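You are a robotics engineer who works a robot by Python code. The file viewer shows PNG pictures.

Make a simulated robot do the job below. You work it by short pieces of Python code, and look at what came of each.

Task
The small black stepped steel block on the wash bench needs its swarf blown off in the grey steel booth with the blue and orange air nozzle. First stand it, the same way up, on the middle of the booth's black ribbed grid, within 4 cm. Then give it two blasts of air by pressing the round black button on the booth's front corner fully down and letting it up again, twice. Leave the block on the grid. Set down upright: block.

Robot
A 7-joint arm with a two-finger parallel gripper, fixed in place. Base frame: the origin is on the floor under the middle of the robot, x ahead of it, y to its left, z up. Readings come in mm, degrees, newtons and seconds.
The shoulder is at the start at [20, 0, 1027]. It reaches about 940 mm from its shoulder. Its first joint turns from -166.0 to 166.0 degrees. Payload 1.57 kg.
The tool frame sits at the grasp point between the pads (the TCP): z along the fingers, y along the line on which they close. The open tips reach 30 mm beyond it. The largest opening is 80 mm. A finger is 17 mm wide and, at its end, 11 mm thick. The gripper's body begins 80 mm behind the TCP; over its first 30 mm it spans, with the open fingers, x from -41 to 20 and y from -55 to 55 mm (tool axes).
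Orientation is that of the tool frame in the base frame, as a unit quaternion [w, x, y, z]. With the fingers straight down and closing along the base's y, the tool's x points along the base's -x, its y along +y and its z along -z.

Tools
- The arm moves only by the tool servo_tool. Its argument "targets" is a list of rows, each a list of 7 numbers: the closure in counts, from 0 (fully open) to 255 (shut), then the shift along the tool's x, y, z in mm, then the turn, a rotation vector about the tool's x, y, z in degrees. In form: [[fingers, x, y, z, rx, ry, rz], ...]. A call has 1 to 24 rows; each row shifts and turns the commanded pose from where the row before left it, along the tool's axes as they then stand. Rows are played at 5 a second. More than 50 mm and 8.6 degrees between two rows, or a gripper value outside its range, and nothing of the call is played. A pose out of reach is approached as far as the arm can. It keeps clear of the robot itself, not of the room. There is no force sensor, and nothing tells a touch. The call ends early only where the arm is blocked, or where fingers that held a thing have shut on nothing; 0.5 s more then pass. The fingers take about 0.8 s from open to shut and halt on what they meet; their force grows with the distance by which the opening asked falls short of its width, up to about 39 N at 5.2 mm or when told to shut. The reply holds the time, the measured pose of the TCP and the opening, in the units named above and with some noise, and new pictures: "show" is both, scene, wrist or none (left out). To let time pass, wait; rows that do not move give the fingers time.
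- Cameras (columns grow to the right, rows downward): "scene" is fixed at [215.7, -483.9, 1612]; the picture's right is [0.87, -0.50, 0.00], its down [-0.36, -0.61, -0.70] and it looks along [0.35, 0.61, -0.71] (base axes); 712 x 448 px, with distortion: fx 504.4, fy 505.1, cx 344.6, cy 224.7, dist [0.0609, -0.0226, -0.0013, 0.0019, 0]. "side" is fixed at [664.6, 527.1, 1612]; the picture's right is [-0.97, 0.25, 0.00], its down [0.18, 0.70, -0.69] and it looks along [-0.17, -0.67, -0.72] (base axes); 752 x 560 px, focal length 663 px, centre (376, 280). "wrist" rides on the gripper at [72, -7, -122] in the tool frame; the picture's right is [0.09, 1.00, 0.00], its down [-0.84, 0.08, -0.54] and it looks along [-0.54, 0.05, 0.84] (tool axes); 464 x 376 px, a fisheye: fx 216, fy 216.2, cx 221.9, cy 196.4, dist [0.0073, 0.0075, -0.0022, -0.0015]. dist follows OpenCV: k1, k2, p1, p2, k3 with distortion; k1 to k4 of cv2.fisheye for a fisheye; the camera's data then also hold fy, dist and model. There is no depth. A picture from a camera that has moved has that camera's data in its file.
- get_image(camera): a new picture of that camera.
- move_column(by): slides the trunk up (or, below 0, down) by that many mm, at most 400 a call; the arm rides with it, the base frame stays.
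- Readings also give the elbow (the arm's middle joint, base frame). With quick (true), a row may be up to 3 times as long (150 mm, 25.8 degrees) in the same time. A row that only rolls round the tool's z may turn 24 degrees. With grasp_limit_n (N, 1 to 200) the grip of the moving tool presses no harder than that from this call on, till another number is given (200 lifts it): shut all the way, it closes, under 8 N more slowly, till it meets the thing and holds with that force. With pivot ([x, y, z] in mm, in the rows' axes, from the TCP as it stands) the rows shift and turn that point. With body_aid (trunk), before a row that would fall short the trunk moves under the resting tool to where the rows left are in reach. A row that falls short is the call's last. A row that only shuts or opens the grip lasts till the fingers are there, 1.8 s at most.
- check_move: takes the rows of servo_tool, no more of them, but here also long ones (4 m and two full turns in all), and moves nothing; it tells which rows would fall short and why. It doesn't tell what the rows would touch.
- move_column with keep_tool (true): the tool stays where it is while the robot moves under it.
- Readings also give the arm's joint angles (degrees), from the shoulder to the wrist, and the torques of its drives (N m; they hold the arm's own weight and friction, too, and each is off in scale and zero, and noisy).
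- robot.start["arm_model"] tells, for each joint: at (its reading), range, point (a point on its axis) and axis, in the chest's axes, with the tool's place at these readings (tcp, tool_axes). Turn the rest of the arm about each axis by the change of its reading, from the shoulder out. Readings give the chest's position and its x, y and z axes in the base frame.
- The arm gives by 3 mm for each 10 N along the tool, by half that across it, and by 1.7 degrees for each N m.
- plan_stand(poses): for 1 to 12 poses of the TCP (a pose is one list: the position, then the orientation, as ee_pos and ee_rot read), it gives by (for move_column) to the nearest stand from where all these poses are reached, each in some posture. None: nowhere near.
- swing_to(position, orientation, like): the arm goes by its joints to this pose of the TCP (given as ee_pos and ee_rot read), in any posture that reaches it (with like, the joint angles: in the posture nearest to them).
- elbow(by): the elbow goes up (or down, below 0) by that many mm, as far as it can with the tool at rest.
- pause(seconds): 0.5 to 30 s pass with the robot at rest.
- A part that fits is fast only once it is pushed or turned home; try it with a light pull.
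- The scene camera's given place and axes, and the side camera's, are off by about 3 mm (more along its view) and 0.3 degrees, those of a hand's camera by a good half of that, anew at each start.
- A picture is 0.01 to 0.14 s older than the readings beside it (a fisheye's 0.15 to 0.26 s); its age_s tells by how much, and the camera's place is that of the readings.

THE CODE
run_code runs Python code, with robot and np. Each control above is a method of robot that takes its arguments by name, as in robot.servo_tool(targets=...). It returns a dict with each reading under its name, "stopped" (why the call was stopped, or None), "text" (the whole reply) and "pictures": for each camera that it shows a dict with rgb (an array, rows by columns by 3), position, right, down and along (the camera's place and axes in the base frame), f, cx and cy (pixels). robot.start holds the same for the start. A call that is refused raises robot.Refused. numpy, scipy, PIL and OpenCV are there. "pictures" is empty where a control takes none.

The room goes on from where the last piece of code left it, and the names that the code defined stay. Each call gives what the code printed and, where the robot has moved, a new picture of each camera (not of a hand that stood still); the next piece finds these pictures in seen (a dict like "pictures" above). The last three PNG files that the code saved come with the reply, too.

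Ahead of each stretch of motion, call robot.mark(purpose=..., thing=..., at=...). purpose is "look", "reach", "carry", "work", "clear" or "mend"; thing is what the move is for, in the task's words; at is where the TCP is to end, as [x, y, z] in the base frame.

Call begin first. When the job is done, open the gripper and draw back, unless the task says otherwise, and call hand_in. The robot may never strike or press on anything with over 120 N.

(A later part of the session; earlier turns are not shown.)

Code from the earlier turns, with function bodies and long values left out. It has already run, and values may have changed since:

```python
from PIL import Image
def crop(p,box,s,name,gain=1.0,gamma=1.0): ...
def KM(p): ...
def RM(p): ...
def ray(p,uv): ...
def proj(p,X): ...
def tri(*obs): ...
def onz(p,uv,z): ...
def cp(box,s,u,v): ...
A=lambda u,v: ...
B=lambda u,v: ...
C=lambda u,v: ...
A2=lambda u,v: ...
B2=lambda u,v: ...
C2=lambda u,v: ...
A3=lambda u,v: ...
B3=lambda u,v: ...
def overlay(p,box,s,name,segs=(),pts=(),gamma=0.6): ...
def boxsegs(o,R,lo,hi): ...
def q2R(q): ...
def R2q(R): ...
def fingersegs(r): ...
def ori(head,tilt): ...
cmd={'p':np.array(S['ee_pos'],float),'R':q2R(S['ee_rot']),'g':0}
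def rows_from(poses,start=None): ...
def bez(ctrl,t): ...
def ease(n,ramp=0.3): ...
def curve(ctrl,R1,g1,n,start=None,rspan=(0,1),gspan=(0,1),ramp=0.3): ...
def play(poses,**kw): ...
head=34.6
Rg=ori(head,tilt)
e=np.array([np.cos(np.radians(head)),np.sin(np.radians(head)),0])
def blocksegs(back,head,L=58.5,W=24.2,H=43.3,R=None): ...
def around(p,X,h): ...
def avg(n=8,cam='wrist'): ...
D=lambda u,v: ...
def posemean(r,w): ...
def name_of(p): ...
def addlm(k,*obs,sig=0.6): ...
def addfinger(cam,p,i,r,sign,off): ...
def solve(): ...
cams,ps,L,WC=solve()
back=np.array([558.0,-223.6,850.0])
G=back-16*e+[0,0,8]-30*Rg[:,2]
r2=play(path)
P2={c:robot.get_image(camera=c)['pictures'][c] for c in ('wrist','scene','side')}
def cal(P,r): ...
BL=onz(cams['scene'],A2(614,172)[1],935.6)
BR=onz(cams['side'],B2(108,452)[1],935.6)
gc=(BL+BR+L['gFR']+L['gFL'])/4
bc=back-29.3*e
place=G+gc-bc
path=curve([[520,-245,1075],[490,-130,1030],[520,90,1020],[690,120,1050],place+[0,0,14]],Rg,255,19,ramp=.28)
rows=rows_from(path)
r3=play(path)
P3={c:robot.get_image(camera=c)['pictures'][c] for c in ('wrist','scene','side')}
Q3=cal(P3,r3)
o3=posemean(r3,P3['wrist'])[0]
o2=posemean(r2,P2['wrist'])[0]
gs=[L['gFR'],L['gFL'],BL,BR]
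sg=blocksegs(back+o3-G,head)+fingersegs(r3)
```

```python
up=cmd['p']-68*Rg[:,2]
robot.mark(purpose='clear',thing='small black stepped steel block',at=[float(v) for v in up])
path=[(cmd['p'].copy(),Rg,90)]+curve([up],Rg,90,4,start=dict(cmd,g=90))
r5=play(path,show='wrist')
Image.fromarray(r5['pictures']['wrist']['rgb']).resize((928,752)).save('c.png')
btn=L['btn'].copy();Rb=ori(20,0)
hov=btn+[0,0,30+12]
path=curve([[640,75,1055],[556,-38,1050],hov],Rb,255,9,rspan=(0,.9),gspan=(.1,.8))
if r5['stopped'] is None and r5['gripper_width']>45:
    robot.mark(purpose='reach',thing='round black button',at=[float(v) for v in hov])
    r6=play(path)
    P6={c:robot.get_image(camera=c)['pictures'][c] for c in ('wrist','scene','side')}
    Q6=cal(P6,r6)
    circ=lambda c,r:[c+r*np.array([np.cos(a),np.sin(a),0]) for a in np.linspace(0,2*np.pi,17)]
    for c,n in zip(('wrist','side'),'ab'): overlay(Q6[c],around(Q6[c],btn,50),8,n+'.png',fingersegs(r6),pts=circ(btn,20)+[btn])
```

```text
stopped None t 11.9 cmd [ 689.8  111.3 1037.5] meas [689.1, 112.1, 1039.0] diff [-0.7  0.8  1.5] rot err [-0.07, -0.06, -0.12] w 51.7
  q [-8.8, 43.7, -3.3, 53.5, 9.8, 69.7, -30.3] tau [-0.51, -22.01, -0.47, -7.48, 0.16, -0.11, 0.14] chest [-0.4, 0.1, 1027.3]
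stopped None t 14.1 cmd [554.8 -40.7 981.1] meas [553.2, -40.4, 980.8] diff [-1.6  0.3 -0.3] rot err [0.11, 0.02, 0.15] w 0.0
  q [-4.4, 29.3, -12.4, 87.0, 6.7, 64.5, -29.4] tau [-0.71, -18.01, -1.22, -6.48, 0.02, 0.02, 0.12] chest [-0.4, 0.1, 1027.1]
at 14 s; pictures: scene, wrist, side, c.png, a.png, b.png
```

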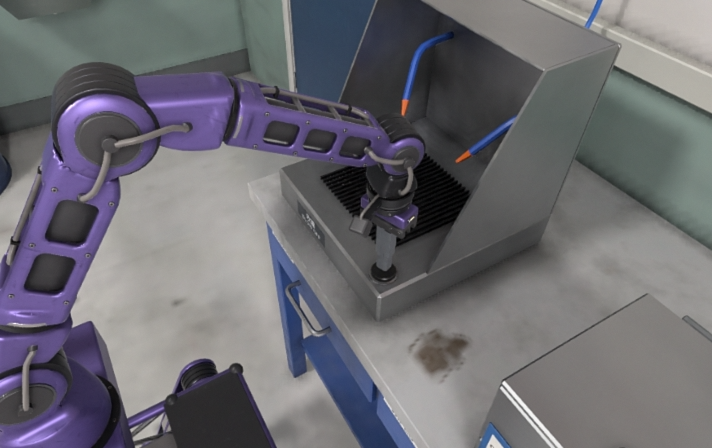

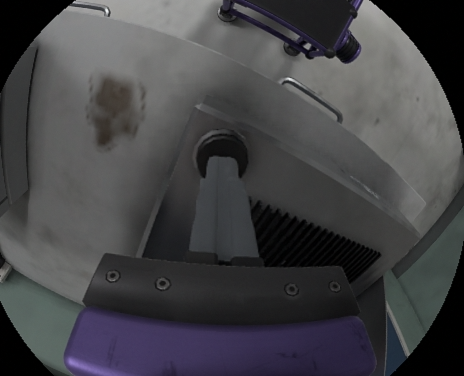

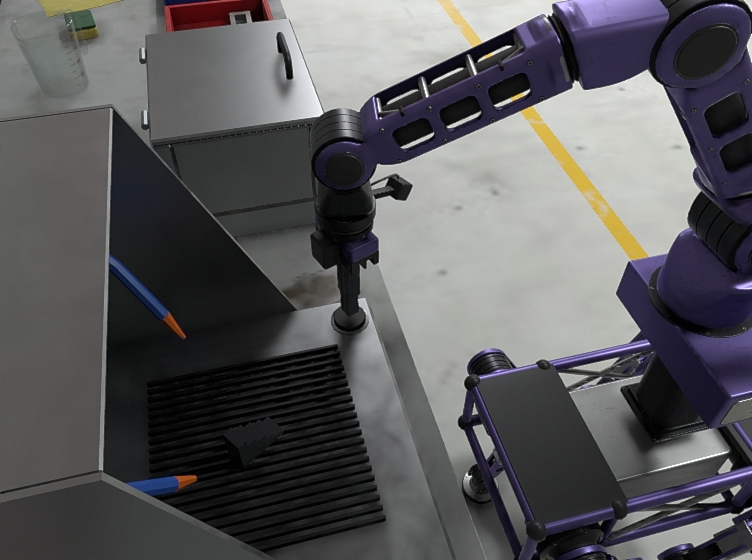

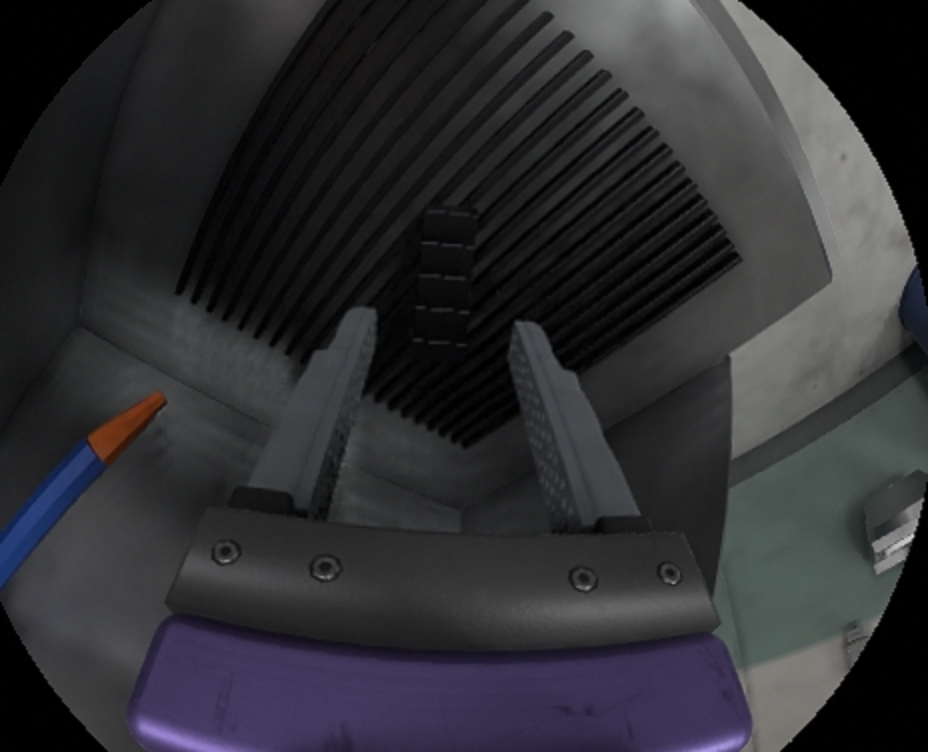

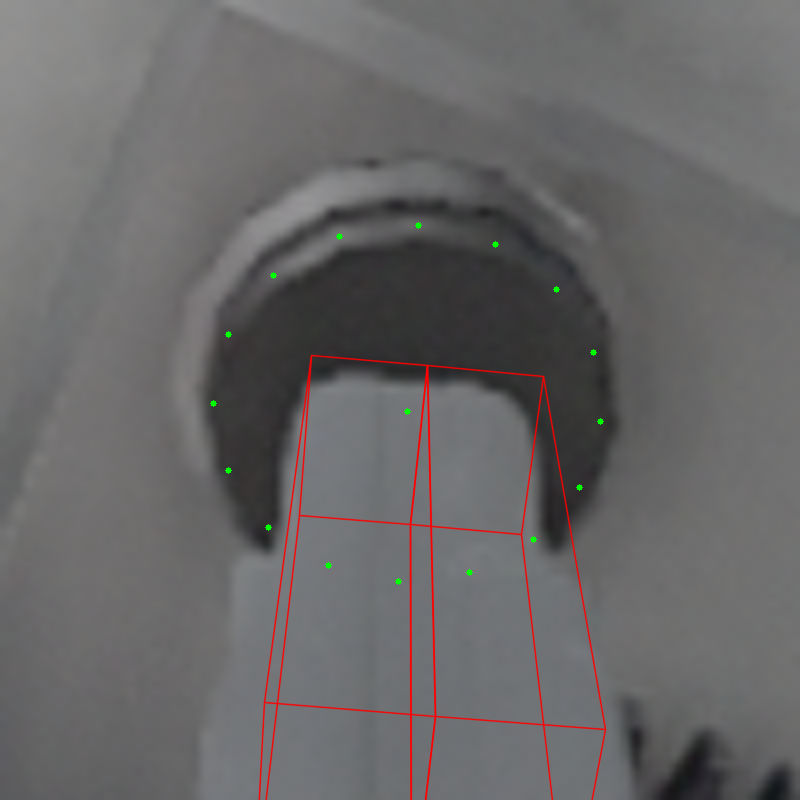

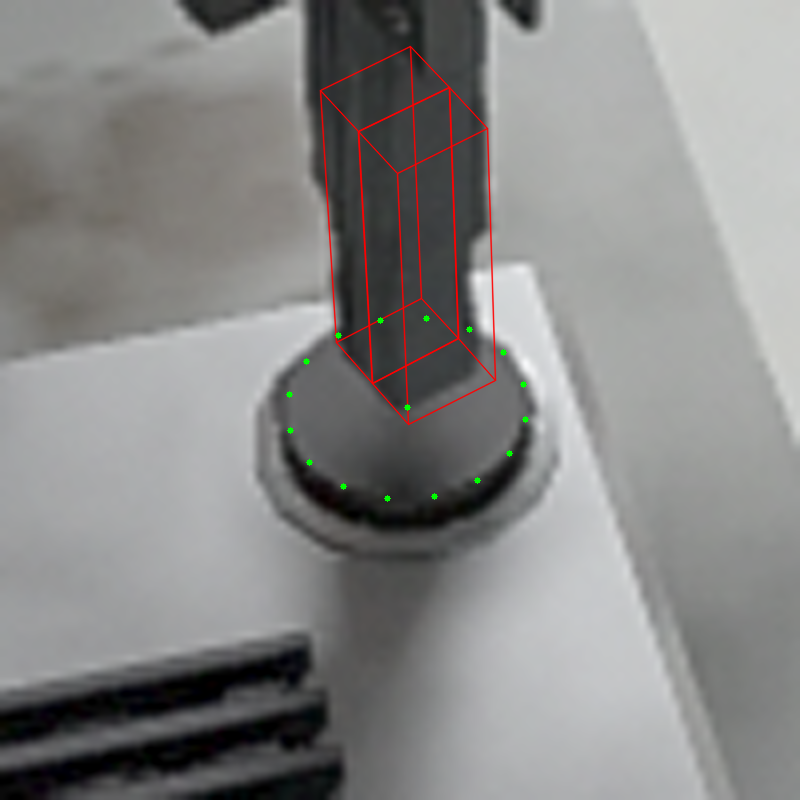

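```python
down=btn+[0,0,30-12.5]
robot.mark(purpose='work',thing='round black button',at=[float(v) for v in down])
r7=play(curve([down],Rb,255,5))
P7={c:robot.get_image(camera=c)['pictures'][c] for c in ('wrist','scene','side')}
print(posemean(r6,P6['wrist'])[0],posemean(r7,P7['wrist'])[0])
def strip(Ps,c,box,s,name,gamma=.6):
    x0,y0,x1,y1=box
    im=np.hstack([P[c]['rgb'][y0:y1,x0:x1] for P in Ps]);crop(im,(0,0,im.shape[1],im.shape[0]),s,name,gamma=gamma)
strip([P6,P7],'side',(322,290,378,345),12,'a.png');strip([P6,P7],'scene',(362,250,406,292),15,'b.png');strip([P6,P7],'wrist',(180,110,265,195),8,'c.png')
```

```text
stopped None t 15.4 cmd [554.8 -40.7 956.6] meas [553.3, -41.1, 965.7] diff [-1.5 -0.4  9.1] rot err [0.02, -0.11, 0.15] w 0.0
  q [-4.2, 30.3, -12.1, 88.0, 6.9, 62.5, -29.6] tau [-1.29, -4.8, -0.24, -1.62, 0.18, -1.53, 0.22] chest [-2.3, 0.0, 1027.8]
[554.3 -40.6 980.9] [554.3 -41.  967.1]
at 15 s; pictures: scene, wrist, side, a.png, b.png, c.png
```

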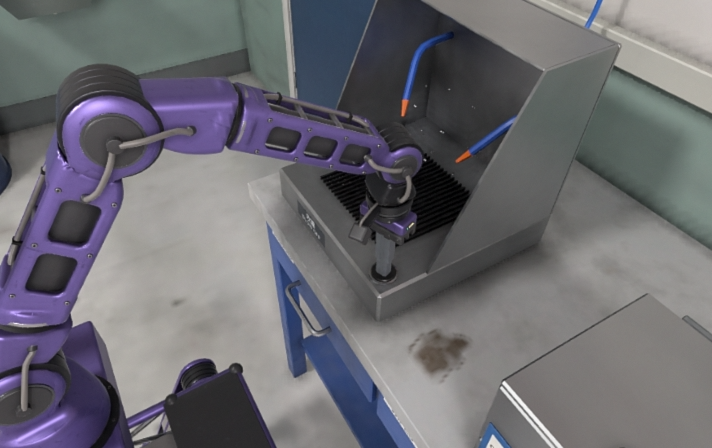

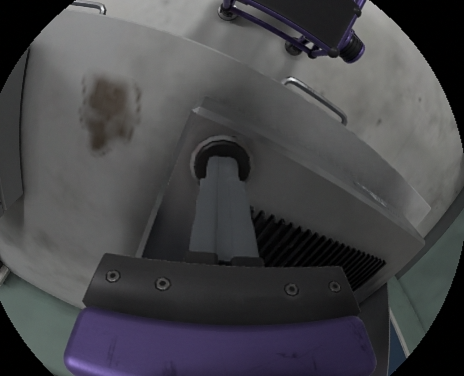

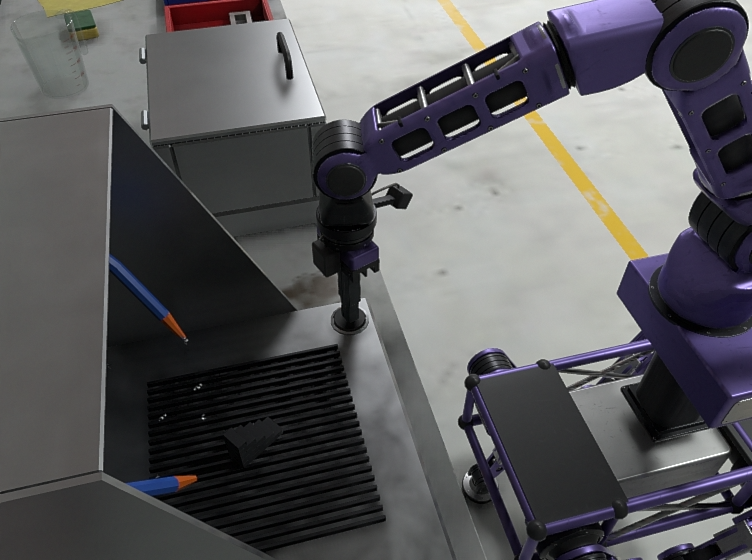

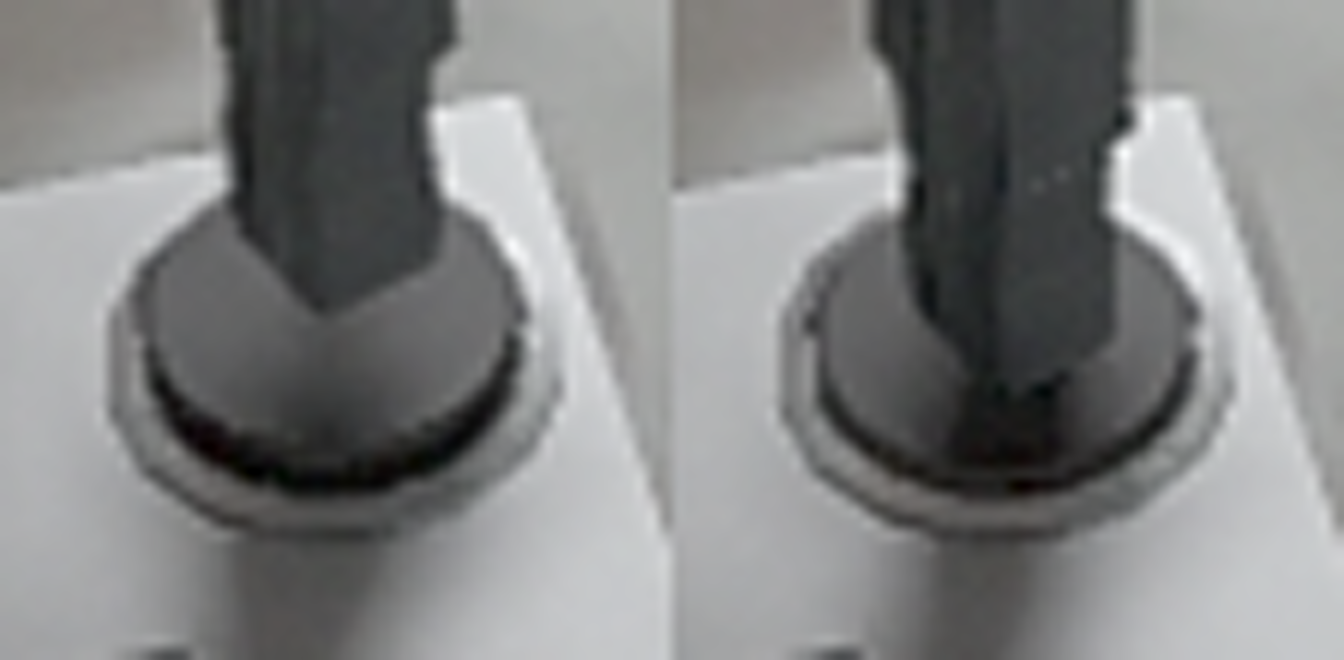

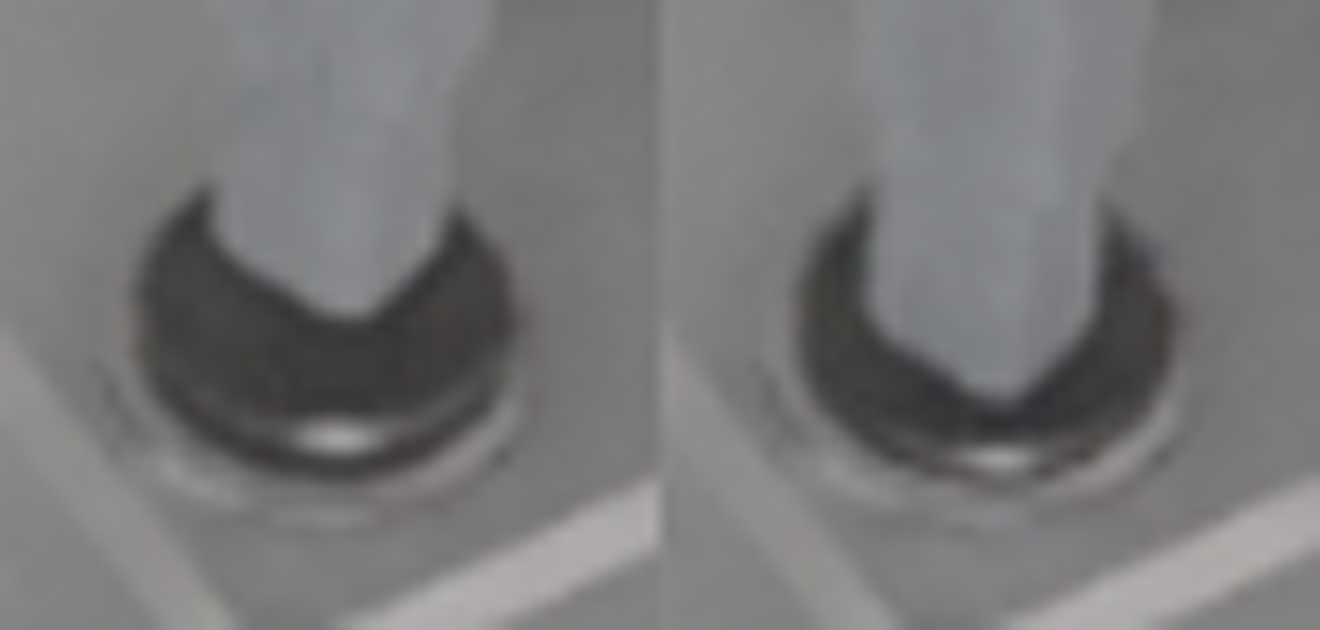

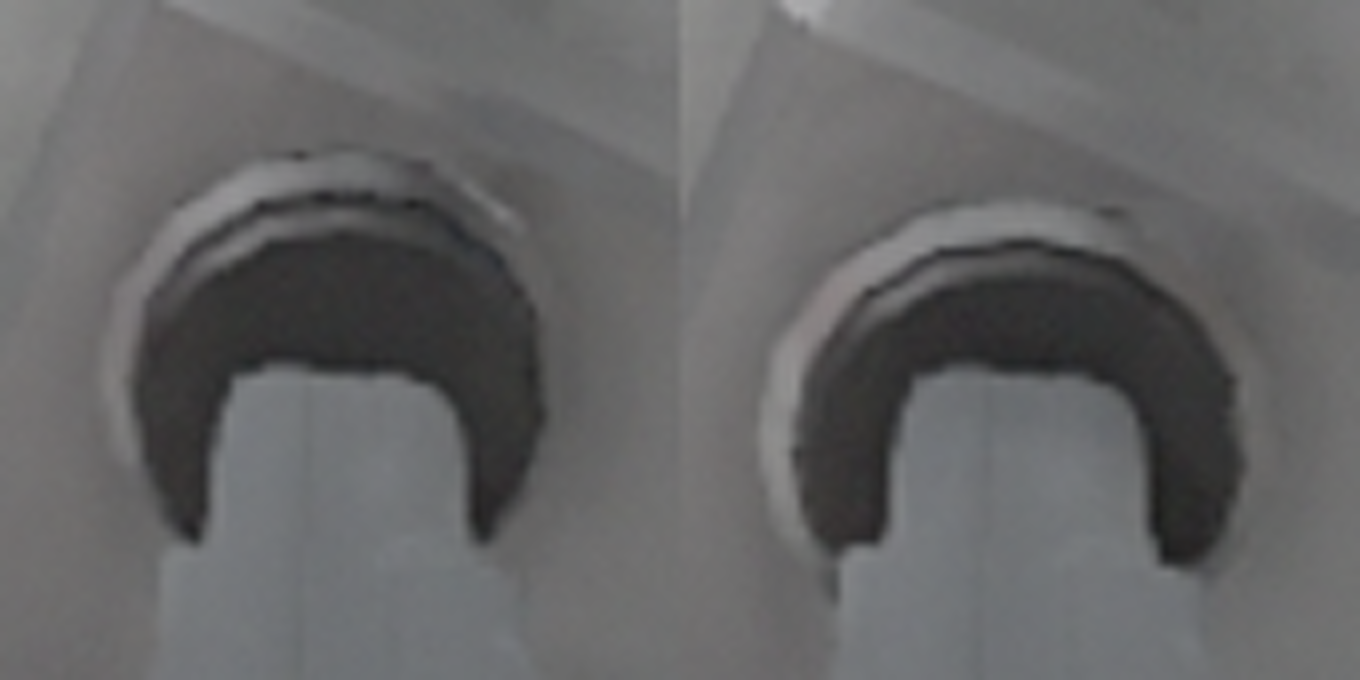

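```python
rel=btn+[0,0,30+9]
robot.mark(purpose='work',thing='round black button',at=[float(v) for v in rel])
r8=play(curve([rel],Rb,255,3))
P8={c:robot.get_image(camera=c)['pictures'][c] for c in ('scene','side')}
robot.mark(purpose='work',thing='round black button',at=[float(v) for v in down])
r9=play(curve([down],Rb,255,5))
P9={c:robot.get_image(camera=c)['pictures'][c] for c in ('scene','side')}
strip([P6,P7,P8,P9],'side',(326,295,374,342),8,'a.png');strip([P6,P7,P8,P9],'scene',(365,252,403,290),10,'b.png')
```

```text
stopped None t 16.5 cmd [554.8 -40.7 978.1] meas [554.0, -40.8, 978.4] diff [-0.8 -0.1  0.3] rot err [0.11, 0.02, 0.15] w 0.0
  q [-4.3, 29.6, -12.1, 87.0, 6.6, 64.2, -29.3] tau [-0.79, -17.86, -1.29, -6.78, 0.08, 0.15, 0.15] chest [-0.3, -0.6, 1026.7]
stopped None t 17.7 cmd [554.8 -40.7 956.6] meas [554.6, -40.8, 966.7] diff [-0.2 -0.1 10.1] rot err [0.17, -0.32, 0.15] w 0.0
  q [-4.0, 30.2, -11.8, 88.0, 6.9, 62.2, -29.5] tau [0.61, -4.9, -1.21, 0.08, -0.31, -0.64, 0.08] chest [-0.7, -0.5, 1027.2]
at 18 s; pictures: scene, wrist, side, a.png, b.png
```

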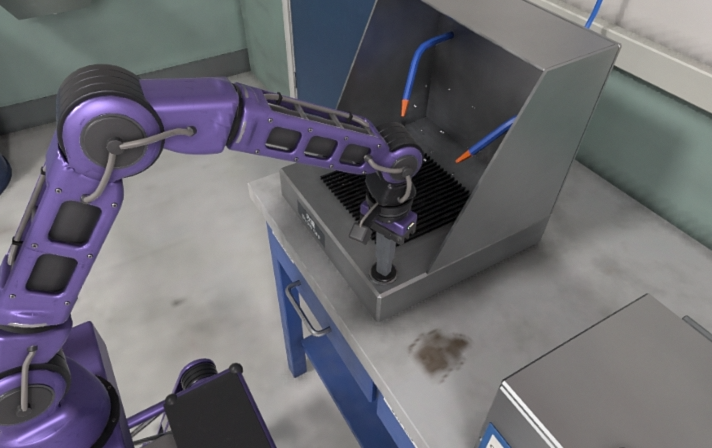

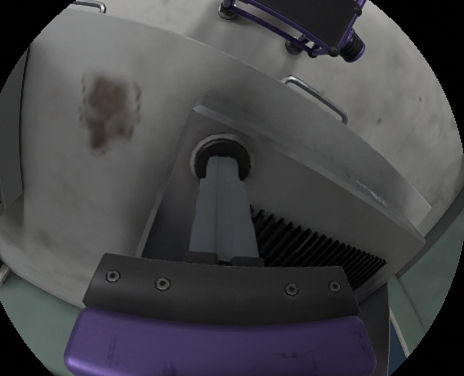

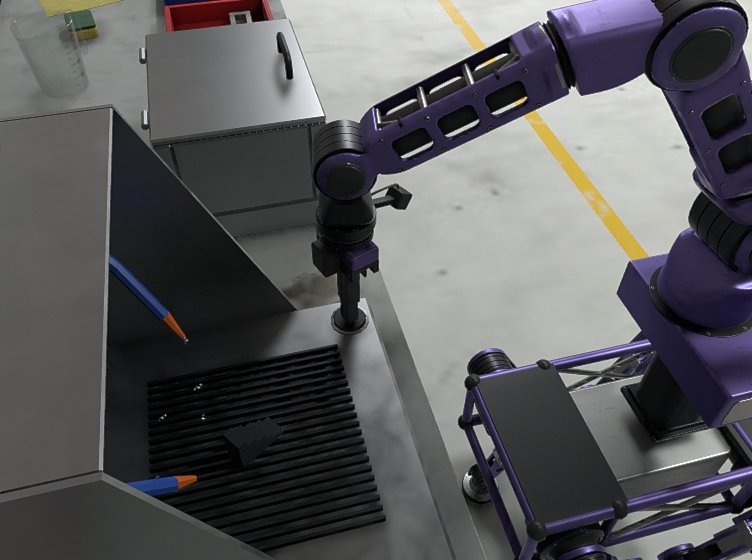

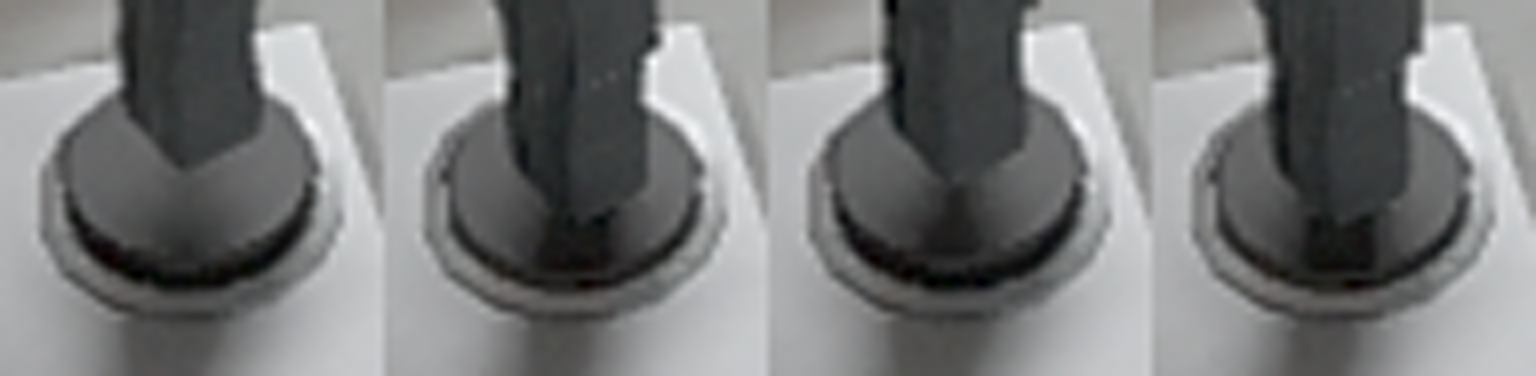

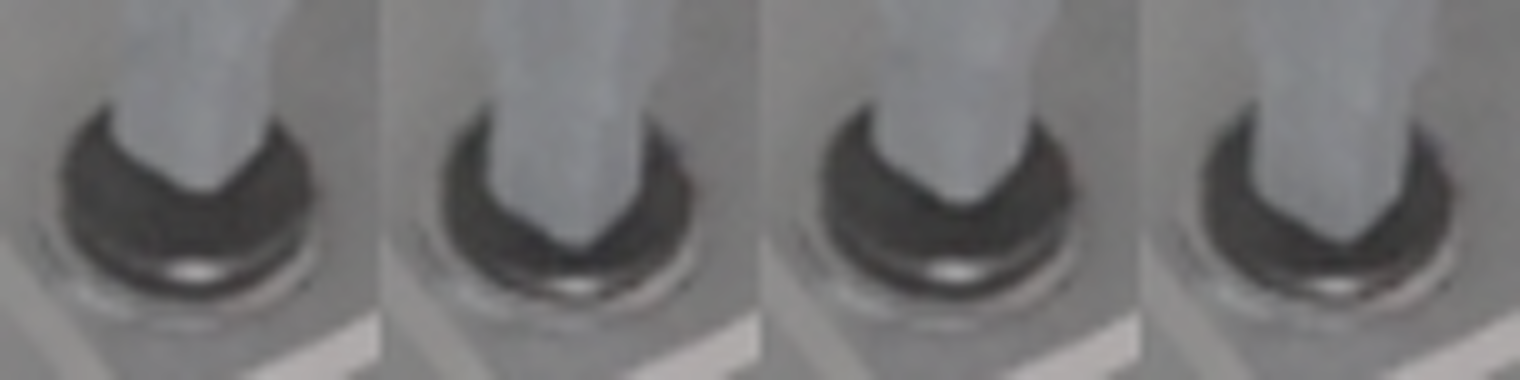

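```python
end=np.array([490.,-40.,1110.])
robot.mark(purpose='clear',thing='round black button',at=[float(v) for v in end])
r10=play(curve([down+[0,0,60],down+[0,0,110],end],Rb,0,8,gspan=(.25,.95)))
PA={c:robot.get_image(camera=c)['pictures'][c] for c in ('wrist','scene','side')}
QA=cal(PA,r10)
sg=blocksegs(gc+29.3*e+[0,0,1],head)
for c,n in zip(('scene','side'),'ab'): overlay(QA[c],around(QA[c],gc+[0,0,15],55),7,n+'.png',sg,pts=[gc],gamma=.45)
strip([P6,P7,P8,P9,PA],'side',(140,300,380,480),1.6,'c.png')
```

```text
stopped None t 19.9 cmd [ 490.  -40. 1110.] meas [489.5, -39.7, 1109.5] diff [-0.5  0.3 -0.5] rot err [-0.02, 0.11, 0.15] w 79.4
  q [-5.2, 14.1, -12.4, 87.6, 3.0, 78.7, -27.5] tau [-0.78, -14.51, -0.71, -6.89, 0.05, 0.14, 0.15] chest [0.4, 0.7, 1027.7]
at 20 s; pictures: scene, wrist, side, a.png, b.png, c.png
```

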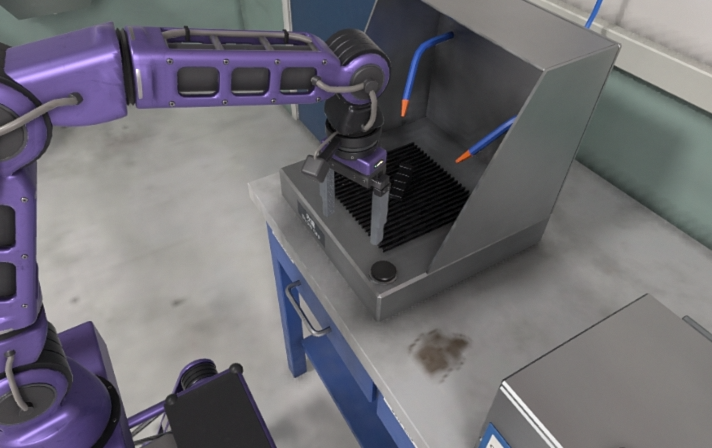

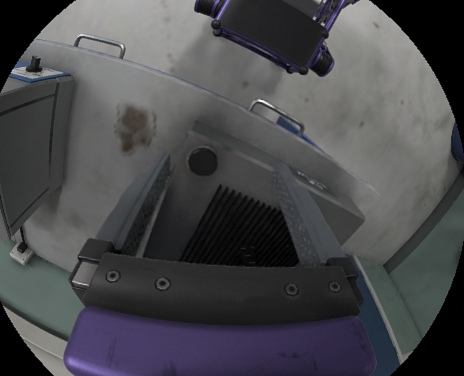

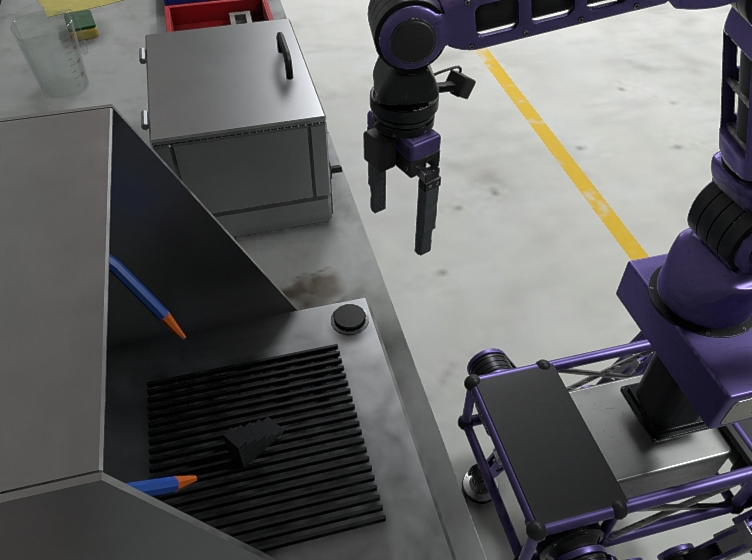

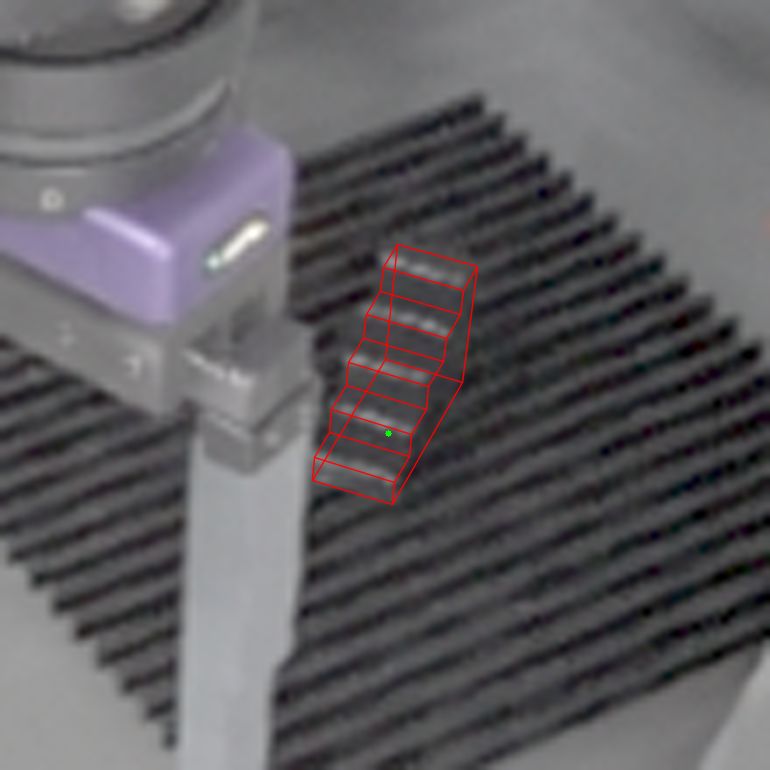

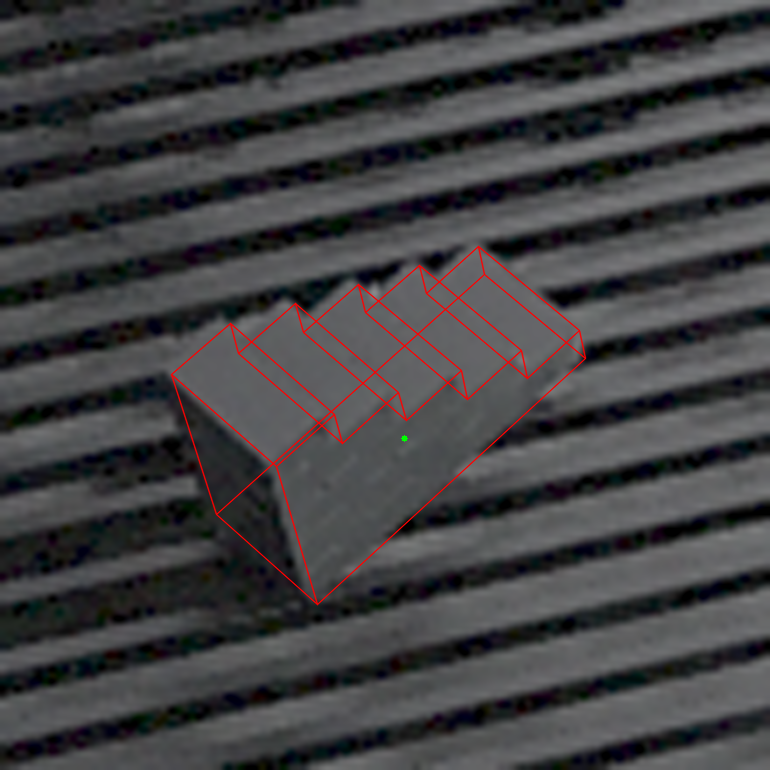

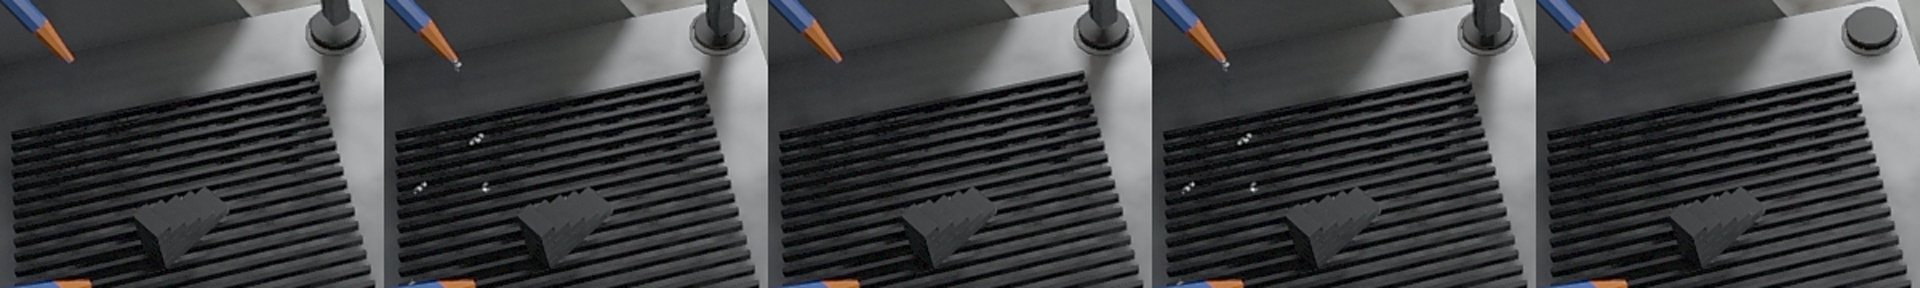

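Request:
hand_in()

```text
Handed in.
```

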